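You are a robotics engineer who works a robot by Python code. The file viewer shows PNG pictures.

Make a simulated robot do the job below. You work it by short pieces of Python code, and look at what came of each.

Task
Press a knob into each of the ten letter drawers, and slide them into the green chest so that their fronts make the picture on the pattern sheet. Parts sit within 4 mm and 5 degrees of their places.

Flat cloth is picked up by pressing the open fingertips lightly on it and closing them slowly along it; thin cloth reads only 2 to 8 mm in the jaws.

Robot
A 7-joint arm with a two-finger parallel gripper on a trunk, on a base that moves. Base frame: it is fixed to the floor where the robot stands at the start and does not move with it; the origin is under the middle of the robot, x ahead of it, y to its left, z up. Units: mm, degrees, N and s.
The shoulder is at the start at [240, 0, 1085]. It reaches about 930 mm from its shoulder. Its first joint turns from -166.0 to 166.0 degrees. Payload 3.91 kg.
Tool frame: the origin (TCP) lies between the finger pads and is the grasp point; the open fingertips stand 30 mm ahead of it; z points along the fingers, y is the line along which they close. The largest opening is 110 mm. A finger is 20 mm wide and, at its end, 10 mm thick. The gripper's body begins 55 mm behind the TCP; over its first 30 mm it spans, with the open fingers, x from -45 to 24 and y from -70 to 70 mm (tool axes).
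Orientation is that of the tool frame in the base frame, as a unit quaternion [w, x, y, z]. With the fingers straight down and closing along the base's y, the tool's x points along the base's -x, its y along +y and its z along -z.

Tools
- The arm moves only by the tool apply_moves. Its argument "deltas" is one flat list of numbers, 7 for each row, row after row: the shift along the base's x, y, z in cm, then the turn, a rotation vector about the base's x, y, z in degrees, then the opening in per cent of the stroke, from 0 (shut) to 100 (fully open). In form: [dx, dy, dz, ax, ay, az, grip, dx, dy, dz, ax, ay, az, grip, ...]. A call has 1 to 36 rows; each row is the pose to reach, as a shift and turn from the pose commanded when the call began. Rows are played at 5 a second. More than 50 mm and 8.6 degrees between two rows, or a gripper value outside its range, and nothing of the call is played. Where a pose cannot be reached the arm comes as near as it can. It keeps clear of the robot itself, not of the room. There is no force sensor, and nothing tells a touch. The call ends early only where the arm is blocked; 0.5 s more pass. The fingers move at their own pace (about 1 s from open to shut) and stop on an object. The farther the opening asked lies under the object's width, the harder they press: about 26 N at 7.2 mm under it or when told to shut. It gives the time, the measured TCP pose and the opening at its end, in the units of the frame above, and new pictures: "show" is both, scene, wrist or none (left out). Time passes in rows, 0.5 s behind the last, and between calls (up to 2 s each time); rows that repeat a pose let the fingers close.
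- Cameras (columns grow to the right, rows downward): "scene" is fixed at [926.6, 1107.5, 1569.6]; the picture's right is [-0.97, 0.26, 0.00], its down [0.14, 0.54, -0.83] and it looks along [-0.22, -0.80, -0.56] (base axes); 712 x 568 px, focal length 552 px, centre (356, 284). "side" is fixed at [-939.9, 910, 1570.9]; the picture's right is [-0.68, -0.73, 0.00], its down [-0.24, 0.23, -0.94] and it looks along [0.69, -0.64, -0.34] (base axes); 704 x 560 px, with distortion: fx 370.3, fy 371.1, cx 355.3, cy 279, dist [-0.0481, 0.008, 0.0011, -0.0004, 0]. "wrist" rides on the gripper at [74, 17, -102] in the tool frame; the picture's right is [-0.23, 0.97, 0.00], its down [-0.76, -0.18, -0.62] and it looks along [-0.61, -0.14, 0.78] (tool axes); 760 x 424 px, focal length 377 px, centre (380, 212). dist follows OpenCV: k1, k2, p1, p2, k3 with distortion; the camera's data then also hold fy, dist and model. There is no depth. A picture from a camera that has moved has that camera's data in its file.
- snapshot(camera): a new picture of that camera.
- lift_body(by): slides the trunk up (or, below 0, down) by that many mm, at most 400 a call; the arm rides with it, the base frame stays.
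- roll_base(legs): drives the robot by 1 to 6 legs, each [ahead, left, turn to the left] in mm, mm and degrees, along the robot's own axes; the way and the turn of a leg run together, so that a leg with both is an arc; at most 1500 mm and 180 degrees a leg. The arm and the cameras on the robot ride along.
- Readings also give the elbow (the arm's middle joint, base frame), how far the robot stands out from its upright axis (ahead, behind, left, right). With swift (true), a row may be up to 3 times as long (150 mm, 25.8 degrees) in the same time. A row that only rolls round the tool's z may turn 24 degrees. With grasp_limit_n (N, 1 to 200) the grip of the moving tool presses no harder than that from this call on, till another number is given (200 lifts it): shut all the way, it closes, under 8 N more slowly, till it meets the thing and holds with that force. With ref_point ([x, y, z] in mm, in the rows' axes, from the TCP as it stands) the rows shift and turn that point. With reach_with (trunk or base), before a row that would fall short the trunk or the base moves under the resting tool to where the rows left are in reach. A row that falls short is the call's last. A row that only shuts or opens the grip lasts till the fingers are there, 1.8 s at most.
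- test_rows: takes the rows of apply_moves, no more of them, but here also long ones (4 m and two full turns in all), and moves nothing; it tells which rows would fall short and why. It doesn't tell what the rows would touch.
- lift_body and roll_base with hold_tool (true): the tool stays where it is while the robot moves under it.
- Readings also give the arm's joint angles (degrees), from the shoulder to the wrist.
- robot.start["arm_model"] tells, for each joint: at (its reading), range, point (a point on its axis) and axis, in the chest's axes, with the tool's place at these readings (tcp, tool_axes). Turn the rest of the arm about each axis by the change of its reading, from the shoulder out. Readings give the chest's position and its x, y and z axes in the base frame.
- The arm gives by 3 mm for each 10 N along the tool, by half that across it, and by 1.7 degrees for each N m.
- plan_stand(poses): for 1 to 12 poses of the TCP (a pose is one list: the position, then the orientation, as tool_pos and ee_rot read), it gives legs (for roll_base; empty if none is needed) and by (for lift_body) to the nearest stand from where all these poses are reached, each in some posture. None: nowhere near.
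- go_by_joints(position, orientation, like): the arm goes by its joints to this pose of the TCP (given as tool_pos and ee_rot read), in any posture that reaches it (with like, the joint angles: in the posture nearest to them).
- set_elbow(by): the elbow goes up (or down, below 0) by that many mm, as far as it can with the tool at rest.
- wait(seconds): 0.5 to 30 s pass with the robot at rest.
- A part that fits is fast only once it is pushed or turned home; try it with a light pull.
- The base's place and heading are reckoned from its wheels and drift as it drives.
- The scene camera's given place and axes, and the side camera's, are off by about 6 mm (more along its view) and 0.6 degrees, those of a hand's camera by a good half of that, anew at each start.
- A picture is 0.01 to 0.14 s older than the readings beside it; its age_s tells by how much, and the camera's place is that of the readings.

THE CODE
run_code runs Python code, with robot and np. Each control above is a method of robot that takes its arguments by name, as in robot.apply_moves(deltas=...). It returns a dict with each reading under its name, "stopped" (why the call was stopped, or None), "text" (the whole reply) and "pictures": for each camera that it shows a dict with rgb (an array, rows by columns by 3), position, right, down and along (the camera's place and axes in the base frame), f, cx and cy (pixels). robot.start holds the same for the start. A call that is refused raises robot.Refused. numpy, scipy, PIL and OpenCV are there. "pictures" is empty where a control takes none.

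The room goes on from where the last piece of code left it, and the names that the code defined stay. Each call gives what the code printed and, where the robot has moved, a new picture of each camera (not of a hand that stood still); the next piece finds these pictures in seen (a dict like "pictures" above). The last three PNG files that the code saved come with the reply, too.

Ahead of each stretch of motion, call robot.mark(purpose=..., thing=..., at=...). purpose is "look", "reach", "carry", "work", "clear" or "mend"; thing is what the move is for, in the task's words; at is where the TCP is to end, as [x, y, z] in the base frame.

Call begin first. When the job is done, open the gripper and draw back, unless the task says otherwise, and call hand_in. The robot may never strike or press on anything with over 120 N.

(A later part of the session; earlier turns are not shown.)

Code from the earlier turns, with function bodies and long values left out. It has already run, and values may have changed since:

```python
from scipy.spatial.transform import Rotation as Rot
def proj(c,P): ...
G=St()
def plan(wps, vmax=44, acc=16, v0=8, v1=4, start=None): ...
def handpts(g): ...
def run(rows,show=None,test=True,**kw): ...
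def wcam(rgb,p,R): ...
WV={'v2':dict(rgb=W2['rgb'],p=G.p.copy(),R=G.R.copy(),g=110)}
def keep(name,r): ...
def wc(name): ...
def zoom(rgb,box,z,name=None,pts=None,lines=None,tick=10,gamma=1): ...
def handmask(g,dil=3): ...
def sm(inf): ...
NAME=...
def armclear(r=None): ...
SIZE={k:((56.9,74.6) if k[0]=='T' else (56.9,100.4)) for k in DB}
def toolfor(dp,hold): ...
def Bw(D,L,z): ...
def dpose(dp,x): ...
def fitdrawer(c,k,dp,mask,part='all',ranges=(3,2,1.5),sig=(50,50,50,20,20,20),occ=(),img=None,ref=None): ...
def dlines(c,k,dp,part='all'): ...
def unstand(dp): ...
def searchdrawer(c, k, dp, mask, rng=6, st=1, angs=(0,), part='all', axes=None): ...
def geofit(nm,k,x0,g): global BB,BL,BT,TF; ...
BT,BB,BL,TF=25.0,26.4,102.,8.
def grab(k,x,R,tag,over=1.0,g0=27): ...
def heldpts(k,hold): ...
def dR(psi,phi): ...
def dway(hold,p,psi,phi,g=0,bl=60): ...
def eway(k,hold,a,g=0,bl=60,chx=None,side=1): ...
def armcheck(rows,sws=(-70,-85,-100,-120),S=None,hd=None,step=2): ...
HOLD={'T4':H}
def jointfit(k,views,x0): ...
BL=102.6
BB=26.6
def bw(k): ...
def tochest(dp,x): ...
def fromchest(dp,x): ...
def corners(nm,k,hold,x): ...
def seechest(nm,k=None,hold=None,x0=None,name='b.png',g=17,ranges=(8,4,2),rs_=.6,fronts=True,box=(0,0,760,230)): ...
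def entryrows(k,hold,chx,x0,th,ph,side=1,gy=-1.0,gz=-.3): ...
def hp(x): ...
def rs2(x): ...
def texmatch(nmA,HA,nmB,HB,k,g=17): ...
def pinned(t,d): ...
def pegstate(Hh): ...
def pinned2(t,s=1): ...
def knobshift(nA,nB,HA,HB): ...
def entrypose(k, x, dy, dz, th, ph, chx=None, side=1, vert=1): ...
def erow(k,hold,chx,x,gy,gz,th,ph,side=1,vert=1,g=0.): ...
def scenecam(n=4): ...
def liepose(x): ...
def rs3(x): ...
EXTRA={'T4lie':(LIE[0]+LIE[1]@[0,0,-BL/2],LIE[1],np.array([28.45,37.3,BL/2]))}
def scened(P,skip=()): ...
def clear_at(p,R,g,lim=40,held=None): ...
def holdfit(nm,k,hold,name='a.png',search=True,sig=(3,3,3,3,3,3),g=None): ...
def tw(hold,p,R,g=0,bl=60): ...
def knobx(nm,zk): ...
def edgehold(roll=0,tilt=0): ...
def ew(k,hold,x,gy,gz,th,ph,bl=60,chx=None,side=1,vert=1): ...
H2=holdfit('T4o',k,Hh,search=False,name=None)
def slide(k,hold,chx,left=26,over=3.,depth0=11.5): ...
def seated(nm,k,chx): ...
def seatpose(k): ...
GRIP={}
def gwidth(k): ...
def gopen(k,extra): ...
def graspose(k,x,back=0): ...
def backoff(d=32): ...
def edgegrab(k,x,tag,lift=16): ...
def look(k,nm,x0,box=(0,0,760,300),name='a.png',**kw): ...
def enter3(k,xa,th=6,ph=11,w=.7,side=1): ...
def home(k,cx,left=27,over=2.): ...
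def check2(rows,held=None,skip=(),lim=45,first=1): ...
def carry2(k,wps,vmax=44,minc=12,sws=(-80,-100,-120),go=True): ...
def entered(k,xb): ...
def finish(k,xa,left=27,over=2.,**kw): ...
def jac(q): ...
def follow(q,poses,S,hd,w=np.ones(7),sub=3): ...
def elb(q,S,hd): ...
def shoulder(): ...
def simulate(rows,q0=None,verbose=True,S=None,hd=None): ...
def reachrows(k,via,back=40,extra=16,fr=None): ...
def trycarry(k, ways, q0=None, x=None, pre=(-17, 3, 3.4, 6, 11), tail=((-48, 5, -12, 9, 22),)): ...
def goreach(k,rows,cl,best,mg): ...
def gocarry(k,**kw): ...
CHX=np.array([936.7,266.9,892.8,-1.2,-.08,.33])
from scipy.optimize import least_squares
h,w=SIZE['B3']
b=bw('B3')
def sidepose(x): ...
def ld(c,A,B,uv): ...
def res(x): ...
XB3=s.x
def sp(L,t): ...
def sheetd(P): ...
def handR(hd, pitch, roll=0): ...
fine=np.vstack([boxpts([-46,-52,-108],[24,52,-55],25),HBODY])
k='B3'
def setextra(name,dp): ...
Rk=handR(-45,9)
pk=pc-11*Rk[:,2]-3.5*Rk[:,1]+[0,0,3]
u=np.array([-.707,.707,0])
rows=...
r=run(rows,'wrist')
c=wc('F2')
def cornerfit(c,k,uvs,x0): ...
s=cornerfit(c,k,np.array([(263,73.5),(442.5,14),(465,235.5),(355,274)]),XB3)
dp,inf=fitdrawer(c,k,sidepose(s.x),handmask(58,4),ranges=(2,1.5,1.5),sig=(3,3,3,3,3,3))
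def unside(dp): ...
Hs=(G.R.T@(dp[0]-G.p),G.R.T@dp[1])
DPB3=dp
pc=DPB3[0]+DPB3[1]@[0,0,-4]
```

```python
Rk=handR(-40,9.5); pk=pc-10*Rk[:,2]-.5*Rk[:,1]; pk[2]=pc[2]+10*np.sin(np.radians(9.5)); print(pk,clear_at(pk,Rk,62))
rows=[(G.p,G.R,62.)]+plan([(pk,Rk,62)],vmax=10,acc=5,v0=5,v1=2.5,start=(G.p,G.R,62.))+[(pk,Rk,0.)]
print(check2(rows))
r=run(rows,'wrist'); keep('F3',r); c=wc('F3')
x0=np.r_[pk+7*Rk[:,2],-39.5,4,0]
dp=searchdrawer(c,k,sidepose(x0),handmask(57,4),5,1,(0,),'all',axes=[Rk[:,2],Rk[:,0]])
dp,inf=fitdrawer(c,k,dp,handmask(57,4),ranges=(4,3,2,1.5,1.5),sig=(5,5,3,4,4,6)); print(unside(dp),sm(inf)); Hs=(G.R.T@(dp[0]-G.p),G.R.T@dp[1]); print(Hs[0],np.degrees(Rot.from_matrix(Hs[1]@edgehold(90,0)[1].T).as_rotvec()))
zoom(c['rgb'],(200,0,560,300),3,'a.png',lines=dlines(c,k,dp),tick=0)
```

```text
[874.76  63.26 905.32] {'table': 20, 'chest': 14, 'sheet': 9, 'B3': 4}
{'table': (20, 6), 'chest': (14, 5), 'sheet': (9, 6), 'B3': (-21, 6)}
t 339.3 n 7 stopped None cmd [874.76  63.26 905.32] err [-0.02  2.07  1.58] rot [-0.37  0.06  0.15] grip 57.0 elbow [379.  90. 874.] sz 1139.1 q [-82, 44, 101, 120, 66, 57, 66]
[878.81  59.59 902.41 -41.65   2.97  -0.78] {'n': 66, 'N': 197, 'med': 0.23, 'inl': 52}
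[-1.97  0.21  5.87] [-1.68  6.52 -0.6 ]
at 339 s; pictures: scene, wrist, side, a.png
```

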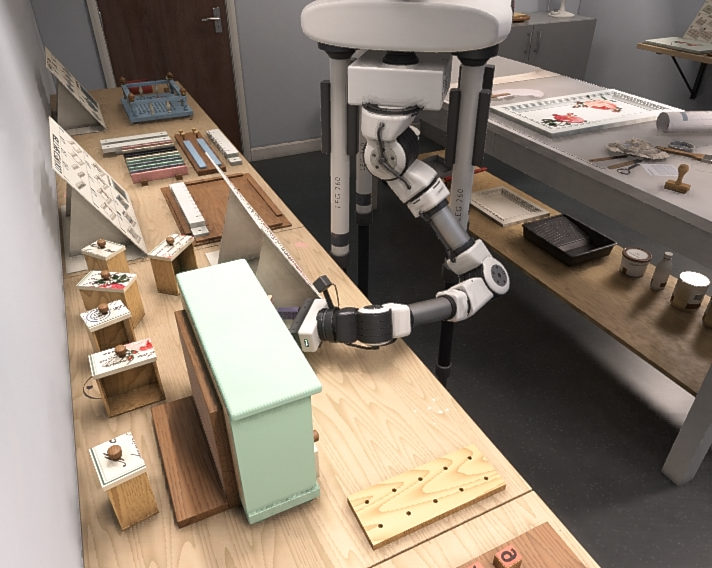

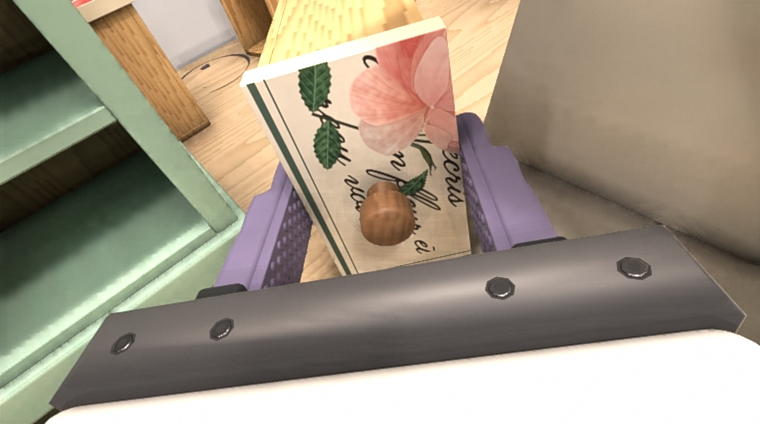

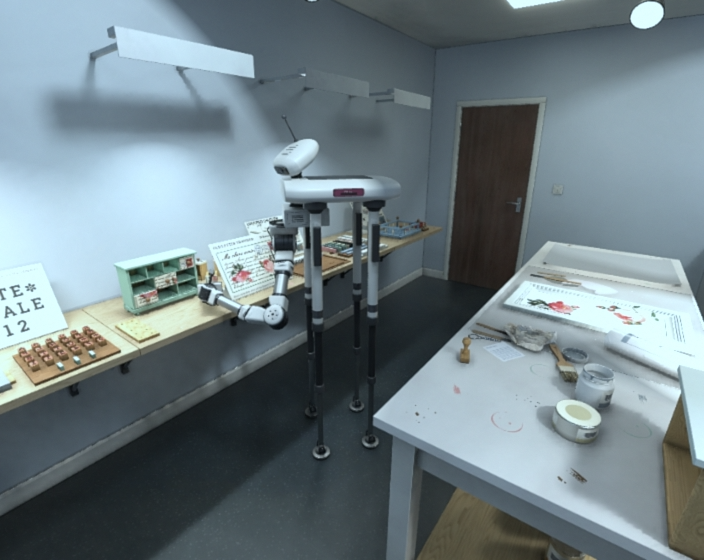

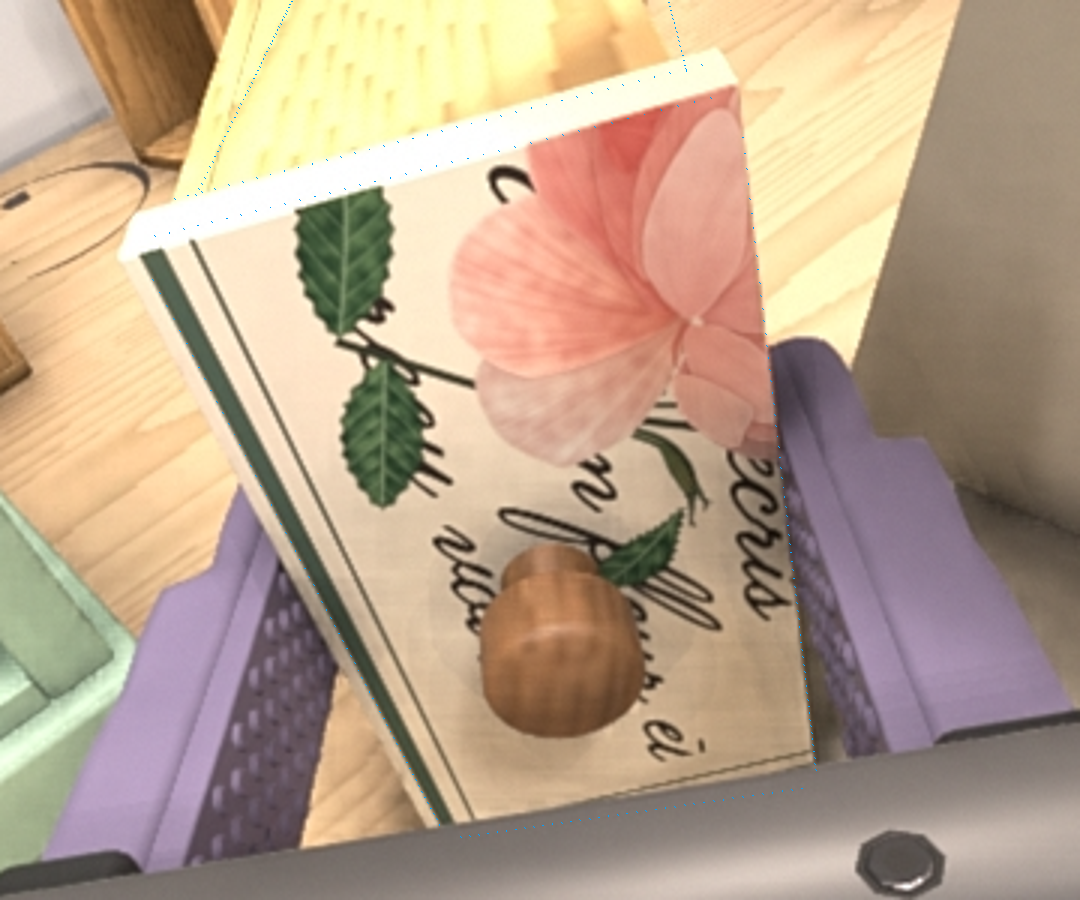

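```python
def res(x):
    p,R=sidepose(x); W=lambda q:p+R@np.array(q,float)
    o=list(proj(c,W([-h/2,w/2,0]))-[239.7,86.5])+list(proj(c,W([h/2,w/2,0]))-[446,28.5])+list(proj(c,W([h/2,w/2,-TF]))-[439.5,16])+list(proj(c,W([-h/2,w/2,-TF]))-[245,71])
    o+=[ld(c,W([h/2,-w/2,0]),W([h/2,w/2,0]),(471,253)),ld(c,W([-h/2,-w/2,0]),W([-h/2,w/2,0]),(342.5,274))]
    o+=[ld(c,W([-BB,b,-TF]),W([-BB,b,-BL]),u_) for u_ in((258.5,66),(279,0))]+[ld(c,W([BT,b,-TF]),W([BT,b,-BL]),u_) for u_ in((422,20),(414.5,0))]
    return o
s=least_squares(res,unside(dp)); print(s.x,np.round(s.fun,1))
dp,inf=fitdrawer(c,k,sidepose(s.x),handmask(57,4),ranges=(1.5,1.5),sig=(2,2,2,2,2,2)); print(unside(dp),sm(inf)); Hs=(G.R.T@(dp[0]-G.p),G.R.T@dp[1]); print(Hs[0],np.degrees(Rot.from_matrix(Hs[1]@edgehold(90,0)[1].T).as_rotvec()))
zoom(c['rgb'],(200,0,560,300),3,'a.png',lines=dlines(c,k,dp),tick=0); print(HOLD['B1'],np.degrees(Rot.from_matrix(HOLD['B1'][1]@edgehold(90,0)[1].T).as_rotvec()))
```

```text
[878.16  60.24 903.1  -36.76   1.62  -0.39] [-0.  -0.8 -0.3 -0.8 -0.   0.8 -0.5  1.5  0.8 -0.5 -0.  -0.2 -1.5  0.4]
[877.33  60.73 903.64 -36.17   2.44  -0.31] {'n': 75, 'N': 197, 'med': 0.17, 'inl': 73}
[-1.06  0.29  3.82] [ 3.79  7.06 -0.71]
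(array([0.21, 0.33, 8.69]), array([[-0.  ,  0.99,  0.13],
       [ 1.  ,  0.  ,  0.  ],
       [ 0.  ,  0.13, -0.99]])) [ 0.1  -7.41  0.02]
at 339 s; pictures: a.png
```

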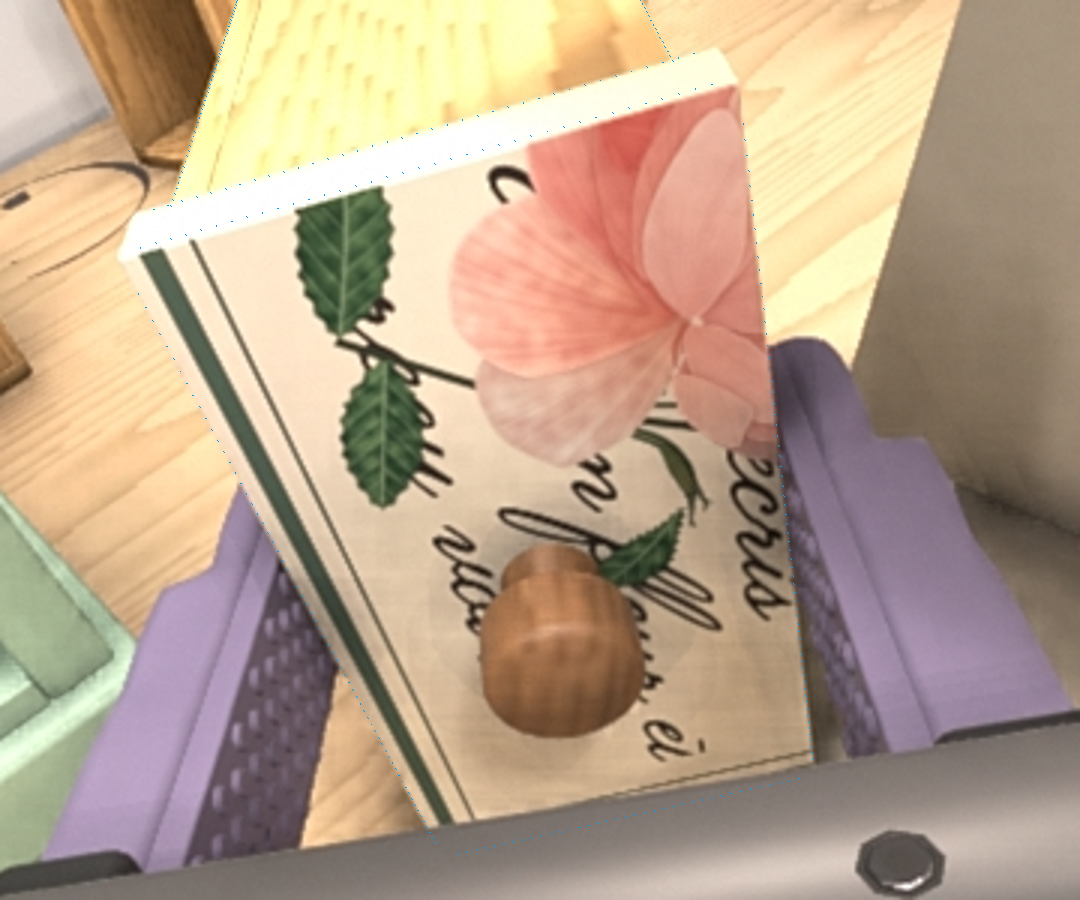

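```python
EXTRA.pop('B3',None); HOLD[k]=Hs; X0=unside(dp)
def sw_(x,bl=40): t=toolfor(sidepose(x),HOLD[k]); return (t[0],t[1],0,bl)
wps=[sw_(X0+[-5,5,9,0,0,0],12),sw_([838,102,926,-34,3,-8]),sw_([800,150,946,-18,8,-55]),ew(k,Hs,-17,3,3.4,6,11)]
rows=plan(wps,vmax=30,acc=6,v0=3,v1=3); print(len(rows),check2(rows,heldpts(k,Hs),first=3)); Q,best,mg=simulate(rows)
tail=[toolfor(entrypose('B3',*a),Hs)+(0,) for a in((5,0,0,6,11),(11,1,1,0,0),(30,1,1,0,0),(50,1,1,0,0),(75,1,1,0,0),(92,1,1,0,0))]
print(check2(tail)); simulate(tail,Q[-1])
```

```text
25 {'table': (16, 3), 'chest': (-4, 7), 'sheet': (16, 3), 'in T4': (30, 11), 'in M2': (13, 23)}
 arm {'up': ('table', 202, 0), 'el': ('table', 198, 0), 'fo': ('table', 32, 0), 'self': ('', 32, 21)} margins [ 68.  59.  39.  22.  97.  55. 106.] step 5 end q [-95.  65. 108. 125.  45.  31. -13.] elbow [269. 100. 980.]
{'table': (-6, 5), 'chest': (-18, 5), 'in M2': (43, 5)}
 arm {'up': ('table', 214, 5), 'el': ('table', 211, 5), 'fo': ('table', 10, 5), 'self': ('', 25, 1)} margins [ 65.  58.  34.  23. 114.  87. 158.] step 16 end q [-81.  49. 107. 117.  50.  18.  -6.] elbow [367. 108. 894.]
at 339 s; pictures: none, as the robot has not moved
```

```python
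wps=[sw_(X0+[-5,4.5,5,0,0,0],10),sw_([838,92,909,-36,2.4,-.3])]
rows=plan(wps,vmax=14,acc=4,v0=2.5,v1=3); print(len(rows),check2(rows,heldpts(k,Hs),first=1))
assert min(v[0] for a,v in check2(rows,heldpts(k,Hs),first=2).items() if a!='table')>5
r=run(rows,'wrist'); keep('F4',r); c=wc('F4')
H2=holdfit('F4',k,Hs,search=False); print(np.degrees(Rot.from_matrix(H2[1]@edgehold(90,0)[1].T).as_rotvec()))
```

```text
8 {'table': (5, 1), 'chest': (20, 1), 'sheet': (4, 1)}
Traceback (most recent call last):
  File "code173", line 3, in <module>
    assert min(v[0] for a,v in check2(rows,heldpts(k,Hs),first=2).items() if a!='table')>5
           ^^^^^^^^^^^^^^^^^^^^^^^^^^^^^^^^^^^^^^^^^^^^^^^^^^^^^^^^^^^^^^^^^^^^^^^^^^^^^^^
AssertionError
at 339 s; pictures: none, as the robot has not moved
```

```python
cl=check2([(a_[0],a_[1],52) for a_ in rows]); print(cl); assert min(v[0] for v in cl.values())>6
r=run(rows,'wrist'); keep('F4',r); c=wc('F4')
H2=holdfit('F4',k,Hs,search=False); print(np.degrees(Rot.from_matrix(H2[1]@edgehold(90,0)[1].T).as_rotvec()))
```

```text
{'table': (22, 1), 'chest': (20, 1), 'sheet': (8, 3)}
t 341.2 n 8 stopped None cmd [835.42  94.53 910.68] err [ 1.65 -0.2  -0.08] rot [-0.29  0.25 -0.02] grip 57.0 elbow [354.  82. 879.] sz 1140.0 q [-88, 45, 100, 119, 62, 64, 69]
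B3 in hand [-1.04  0.29  3.86] moved [0.02 0.   0.04] turned [-0.05  0.07  0.03] {'n': 78, 'N': 197, 'med': 0.12, 'inl': 76}
[ 3.74  7.13 -0.69]
at 341 s; pictures: scene, wrist, side, a.png
```

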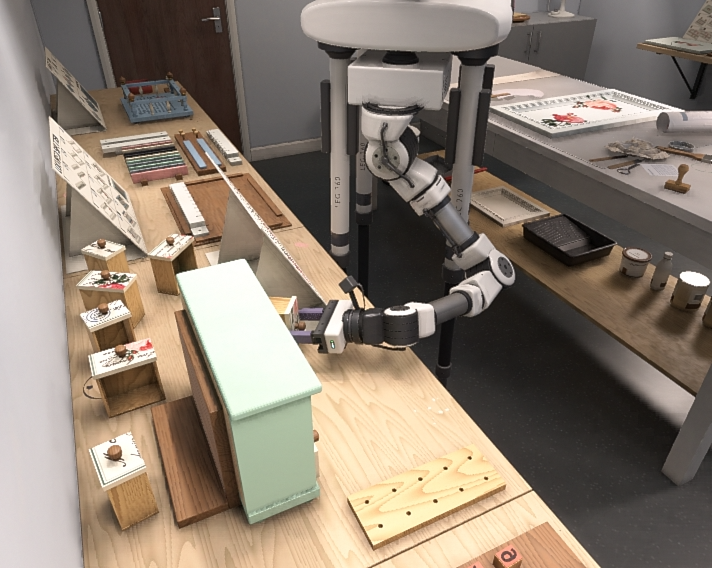

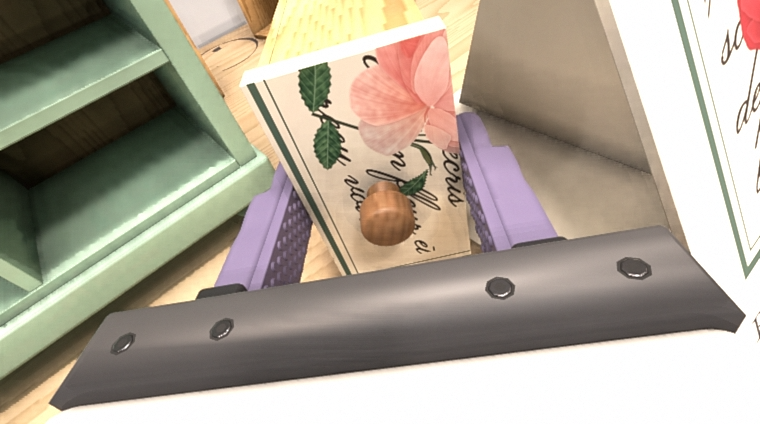

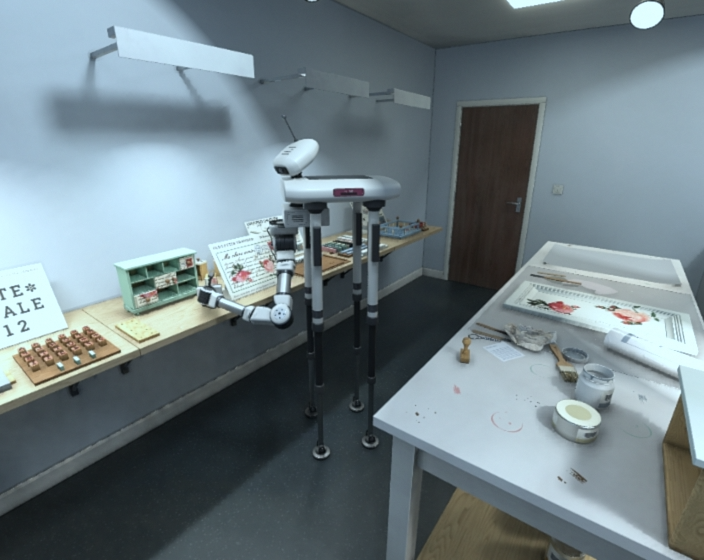

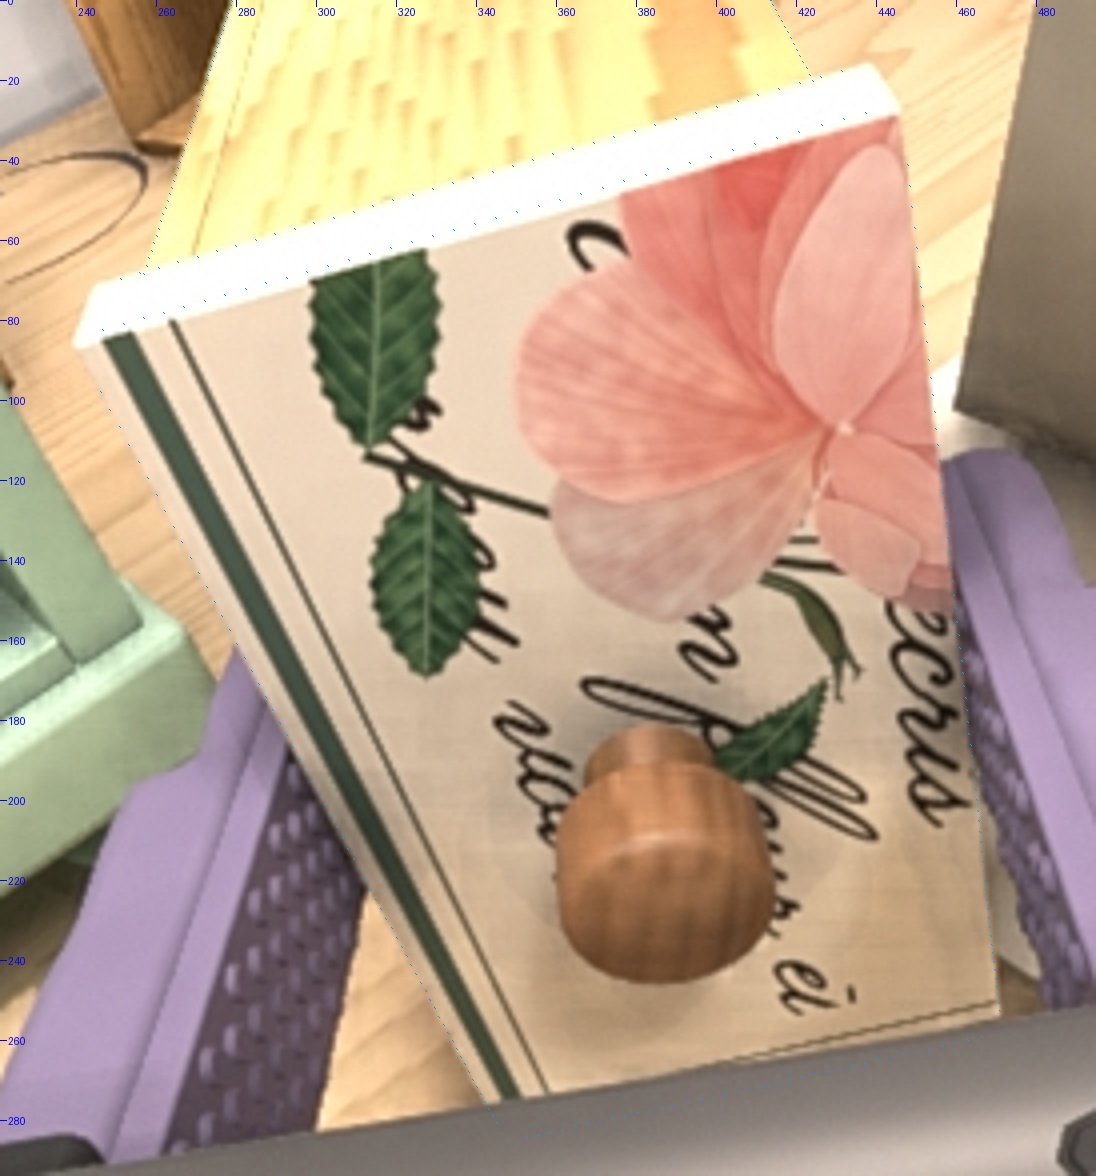

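```python
HOLD[k]=Hs=H2; Xd=np.array([831,97,900.2,-36,.3,0]); a=sw_(Xd)
dpd=sidepose(Xd); Rn=handR(-35.2,8.3); pn=dpd[0]+dpd[1]@[0,0,-4]-12.5*Rn[:,2]
rows=plan([a],vmax=8,acc=3,v0=3,v1=2)+[(a[0],a[1],60.)]; rows+=plan([(pn,Rn,60.)],vmax=14,acc=8,v0=8,v1=6,start=rows[-1])+[(pn,Rn,0.)]+[(pn+[-dz*.5,dz*.4,dz],Rn,0.) for dz in(.5,3,8,13)]
cl=check2([(a_[0],a_[1],60) for a_ in rows]); print(len(rows),cl); assert min(v[0] for v in cl.values())>8
r=run(rows,'wrist'); keep('F5',r)
H2=holdfit('F5',k,edgehold(90,8),search=True); print(np.degrees(Rot.from_matrix(H2[1]@edgehold(90,0)[1].T).as_rotvec()))
```

```text
14 {'table': (13, 5), 'chest': (43, 1), 'sheet': (13, 13)}
t 345.1 n 14 stopped None cmd [817.63 106.98 914.98] err [ 0.68 -0.97 -0.08] rot [-0.14 -0.03  0.28] grip 56.6 elbow [334.  61. 878.] sz 1140.1 q [-94, 45, 102, 122, 62, 62, 69]
B3 in hand [-0.43 -0.08  9.13] moved [ 0.13 -0.08  0.09] turned [-0.79  1.25 -0.25] {'n': 83, 'N': 197, 'med': 0.24, 'inl': 78}
[-0.77  9.25 -0.3 ]
at 345 s; pictures: scene, wrist, side, a.png
```

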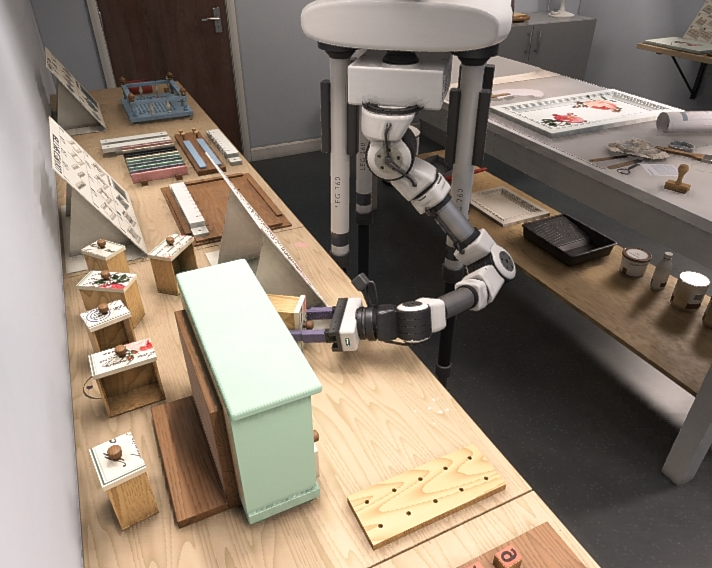

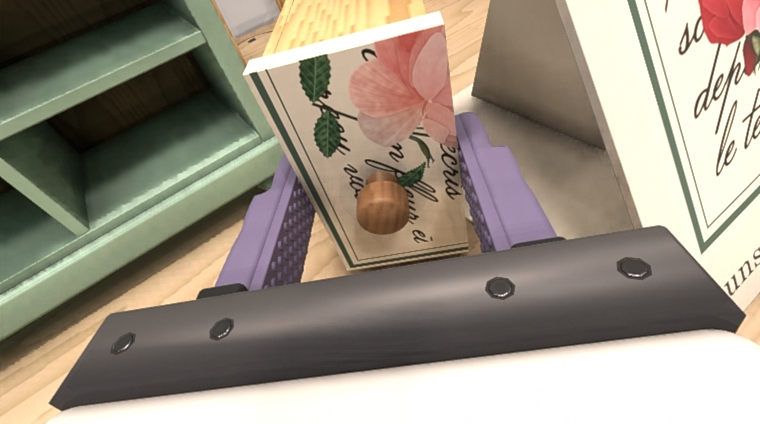

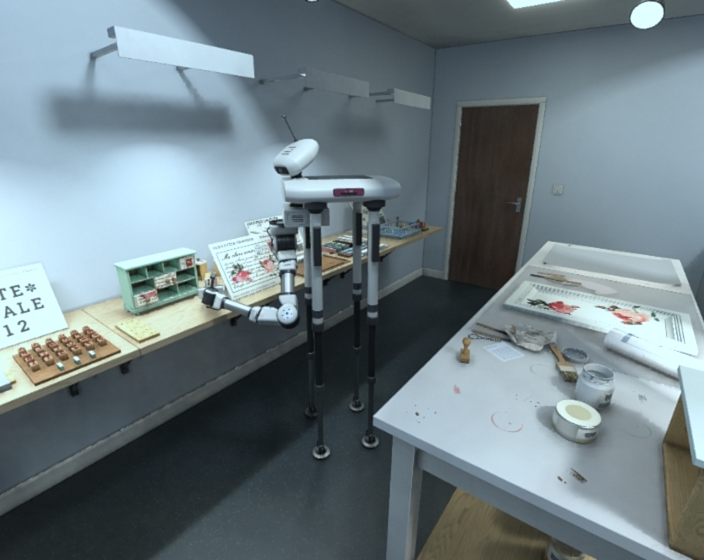

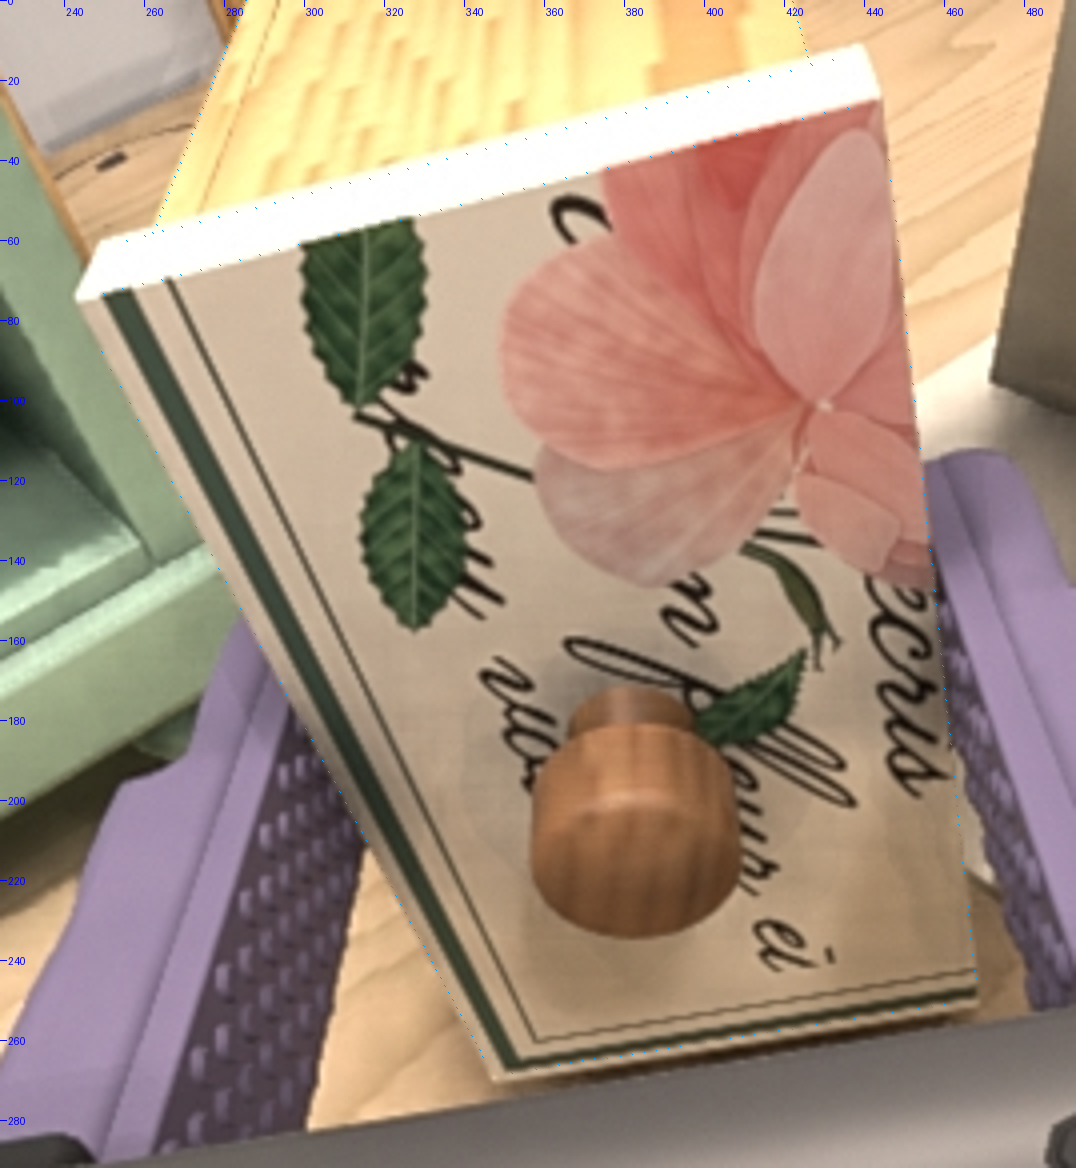

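```python
HOLD[k]=Hs=H2; GRIP[k]=(90,9)
wps=[sw_([797,128,932,-31,4,-22],40),sw_([790,168,943,-14,9,-68],40),ew(k,Hs,-17,3,3.4,6,11)]
rows=plan(wps,vmax=34,acc=8,v0=4,v1=3); cl=check2(rows,heldpts(k,Hs),first=1); print(len(rows),cl); Q,best,mg=simulate(rows)
tail=[toolfor(entrypose('B3',*a),Hs)+(0,) for a in((5,0,0,6,11),(11,1,1,0,0),(30,1,1,0,0),(50,1,1,0,0),(75,1,1,0,0),(92,1,1,0,0))]
print(check2(tail)); simulate(tail,Q[-1]);
```

```text
22 {'table': (14, 1), 'chest': (16, 21), 'sheet': (16, 1), 'in T4': (40, 9), 'in M2': (13, 21)}
 arm {'up': ('table', 227, 0), 'el': ('table', 242, 0), 'fo': ('table', 48, 0), 'self': ('', 32, 12)} margins [ 68.  54.  40.  22. 102.  53. 104.] step 6 end q [-94.  70. 107. 125.  46.  33. -17.] elbow [ 267.  113. 1006.]
{'table': (13, 1), 'chest': (-12, 5), 'in M2': (43, 5)}
 arm {'up': ('table', 229, 5), 'el': ('table', 226, 5), 'fo': ('table', 30, 2), 'self': ('', 32, 1)} margins [ 68.  54.  35.  23. 113.  85. 153.] step 15 end q [-79.  55. 107. 118.  51.  18. -12.] elbow [359. 132. 926.]
at 345 s; pictures: none, as the robot has not moved
```

```python
robot.mark(purpose='carry',thing='drawer '+NAME[k],at=Bw(*rows[-1][0]).tolist())
r=run(rows,'wrist'); keep(k+'a',r); print(armclear()); assert abs(r['grip_width']-gwidth(k))<2
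xa=look(k,k+'a',CHX)
```

```text
t 349.9 n 22 stopped None cmd [799.36 178.16 940.58] err [-0.61  0.45 -0.28] rot [-0.26  0.48  0.08] grip 56.7 elbow [ 267.  112. 1007.] sz 1138.1 q [-94, 70, 106, 125, 46, 33, -18]
({'upper': ('sheet', 263), 'elbow': ('table', 335), 'fore': ('table', 91)}, 'swivel', -101, 'dist', 394, array([ 513., -115., 1138.]))
B3 in hand [-0.92  0.41  9.25] moved [-0.49  0.49  0.12] turned [ 1.28 -0.68 -0.81] {'n': 34, 'N': 197, 'med': 0.42, 'inl': 25}
first [937.76 267.85 890.45  -1.21  -0.21   0.2 ] {'n': 20, 'N': 246, 'med': 0.25, 'inl': 14}
chest [937.38 268.6  890.74  -1.13  -0.18   0.59] {'n': 35, 'N': 574, 'med': 0.21, 'inl': 29}
  TL depth -17.1 side gap 6.0 vert gap 3.7
  TR depth -28.1 side gap -3.3 vert gap 2.1
  BL depth -28.3 side gap 5.5 vert gap 0.9
  BR depth -39.2 side gap -2.9 vert gap 2.5
  front [-118.88    7.45   22.48] turn [-0.27 12.5  -6.68]
at 350 s; pictures: scene, wrist, side, a.png, b.png
```

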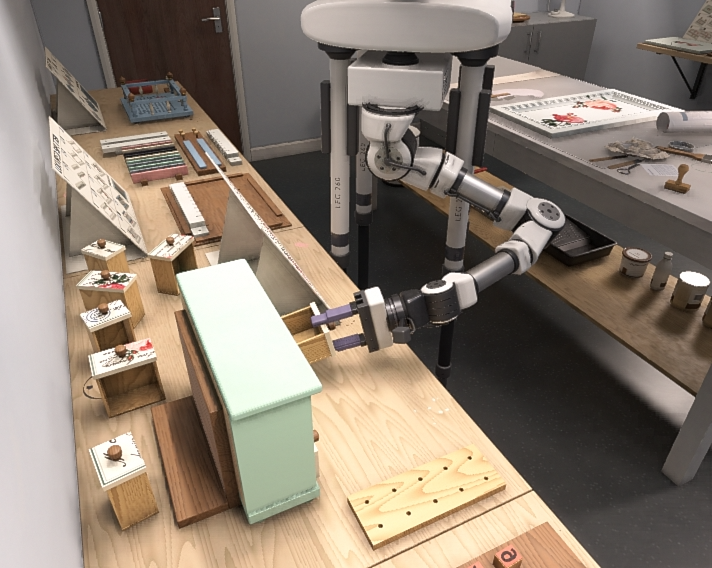

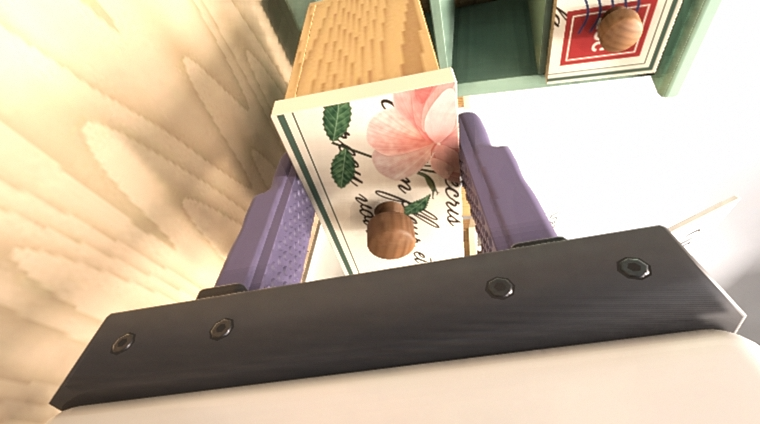

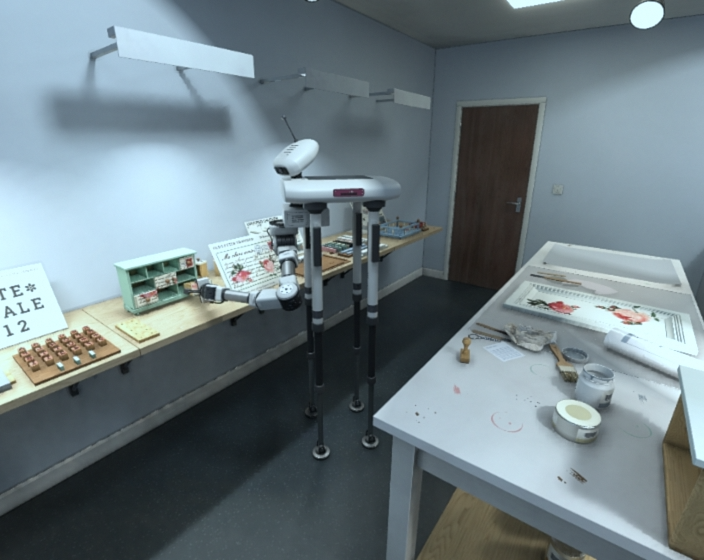

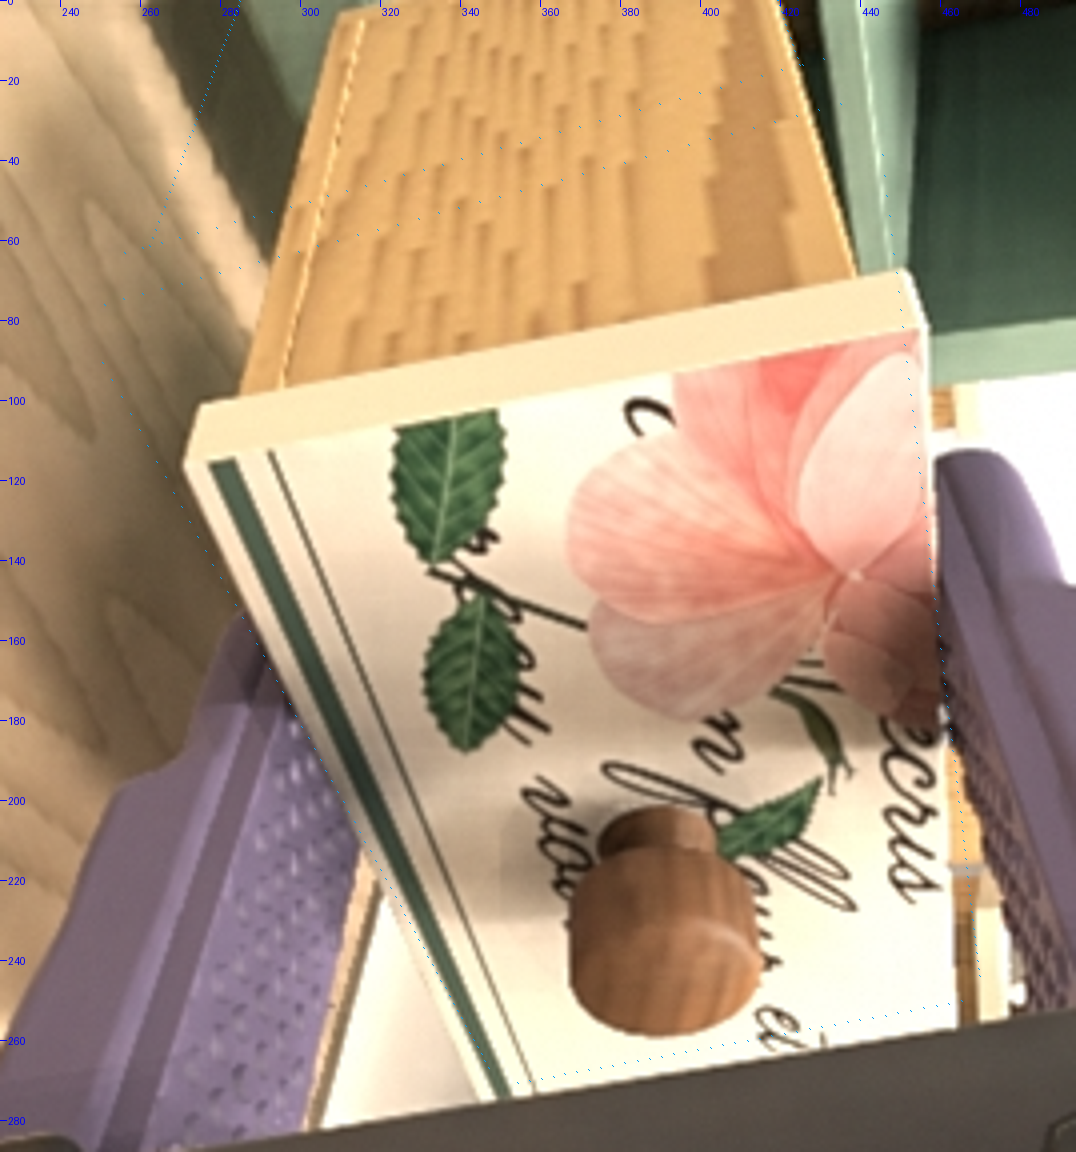

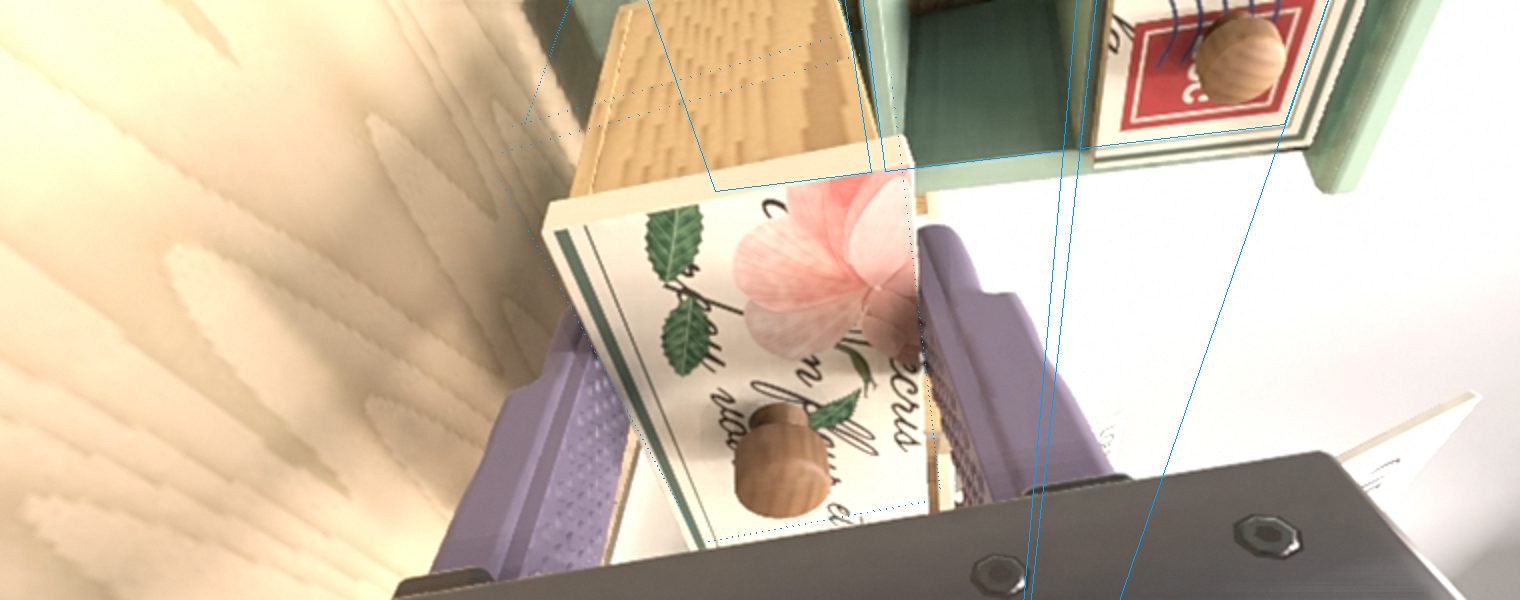

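```python
c=wcam(WV['B3a']['rgb'],np.zeros(3),np.eye(3))
def res(x):
    p,R=dpose(Hs,x); W=lambda q:p+R@np.array(q,float)
    o=list(proj(c,W([-h/2,w/2,0]))-[271,116])+list(proj(c,W([h/2,w/2,0]))-[455,81.5])+list(proj(c,W([h/2,w/2,-TF]))-[450.5,67.5])+list(proj(c,W([-h/2,w/2,-TF]))-[275,101])
    o+=[ld(c,W([h/2,-w/2,0]),W([h/2,w/2,0]),(464,255)),ld(c,W([-h/2,-w/2,0]),W([-h/2,w/2,0]),(345,274))]
    o+=[ld(c,W([-BB,b,-TF]),W([-BB,b,-BL]),u_) for u_ in((285,98),(309.5,4))]+[ld(c,W([BT,b,-TF]),W([BT,b,-BL]),u_) for u_ in((439,68),(419,0))]
    o+=list(proj(c,W([-BB,b,-BL]))-[309.5,4])
    return o
s=least_squares(res,np.zeros(6)); print(s.x,np.round(s.fun,1))
H3=holdfit('B3a',k,dpose(Hs,s.x),search=False); print(np.degrees(Rot.from_matrix(H3[1]@edgehold(90,0)[1].T).as_rotvec()))
print(sorted(set(r_[2] for r_ in rows)))
print(robot.start['text'][:3000])
```

```text
[-15.32  -0.54   3.05   0.82  -0.18   2.45] [-0.3 -0.2  0.6 -0.9  0.7  0.1 -0.3  0.9  0.5 -0.1 -0.5 -0.3  1.1  0.6  0.5 -0.5]
B3 in hand [-15.21  -0.39  11.25] moved [ 0.54  0.23 -0.93] turned [-0.17  0.41  0.03] {'n': 110, 'N': 197, 'med': 0.14, 'inl': 99}
[-0.32  9.47  2.22]
[np.float64(0.0)]
t: 0.0
tool_pos: [500.7, 61.3, 1267.3]
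ee_rot: [0.0, 0.0, 1.0, 0.0]
grip_width: 110.0
joint angles: [59.3, 121.3, -41.5, 109.9, -38.7, 115.2, -102.7]
elbow: [410.5, -243.0, 1294.7]
trunk travel left (down, up): [-600.0, 82.0]
robot x, y, heading: [-5.9, -0.5, -0.0]
stands out: [546.0, 340.0, 340.0, 340.0]
chest position: [141.0, 0.6, 1085.6]
chest axes: [[1.0, 0.0, 0.0], [0.0, 1.0, 0.0], [0.0, 0.0, 1.0]]
at 350 s; pictures: a.png
```

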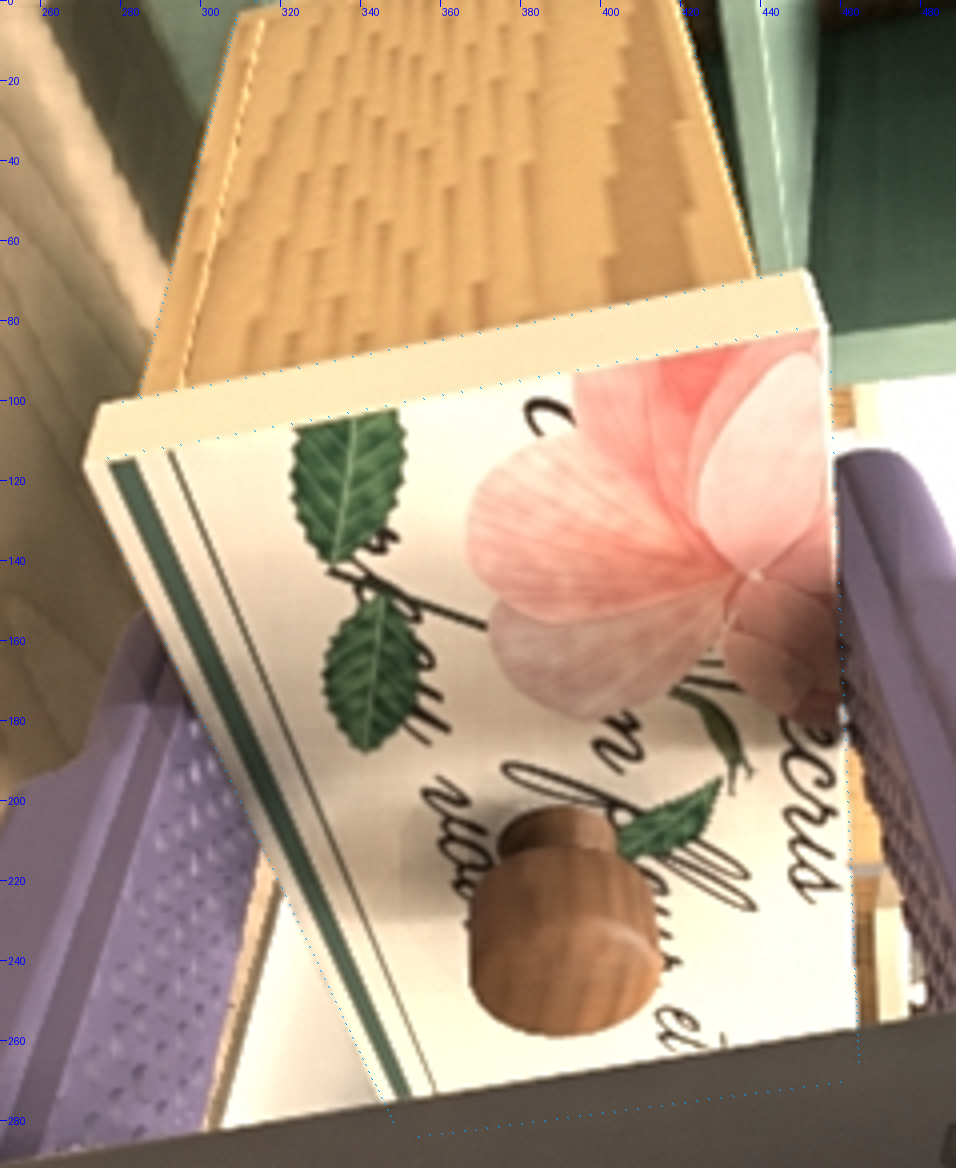

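```python
HOLD[k]=Hs=H3
xa=look(k,k+'a',CHX,box=(200,0,760,230))
```

```text
B3 in hand [-15.2   -0.39  11.23] moved [ 0.   -0.   -0.02] turned [ 0.   -0.01  0.  ] {'n': 111, 'N': 197, 'med': 0.14, 'inl': 98}
first [937.81 267.94 890.55  -1.21  -0.25   0.24] {'n': 19, 'N': 246, 'med': 0.24, 'inl': 13}
chest [937.4  268.62 890.76  -1.13  -0.19   0.6 ] {'n': 34, 'N': 580, 'med': 0.2, 'inl': 28}
  TL depth -19.4 side gap 20.1 vert gap -0.3
  TR depth -30.0 side gap -17.4 vert gap 3.4
  BL depth -29.3 side gap 16.9 vert gap 4.7
  BR depth -39.8 side gap -14.3 vert gap 1.0
  front [-120.94   -6.84   21.77] turn [ 2.88 11.19 -6.13]
at 350 s; pictures: a.png, b.png
```

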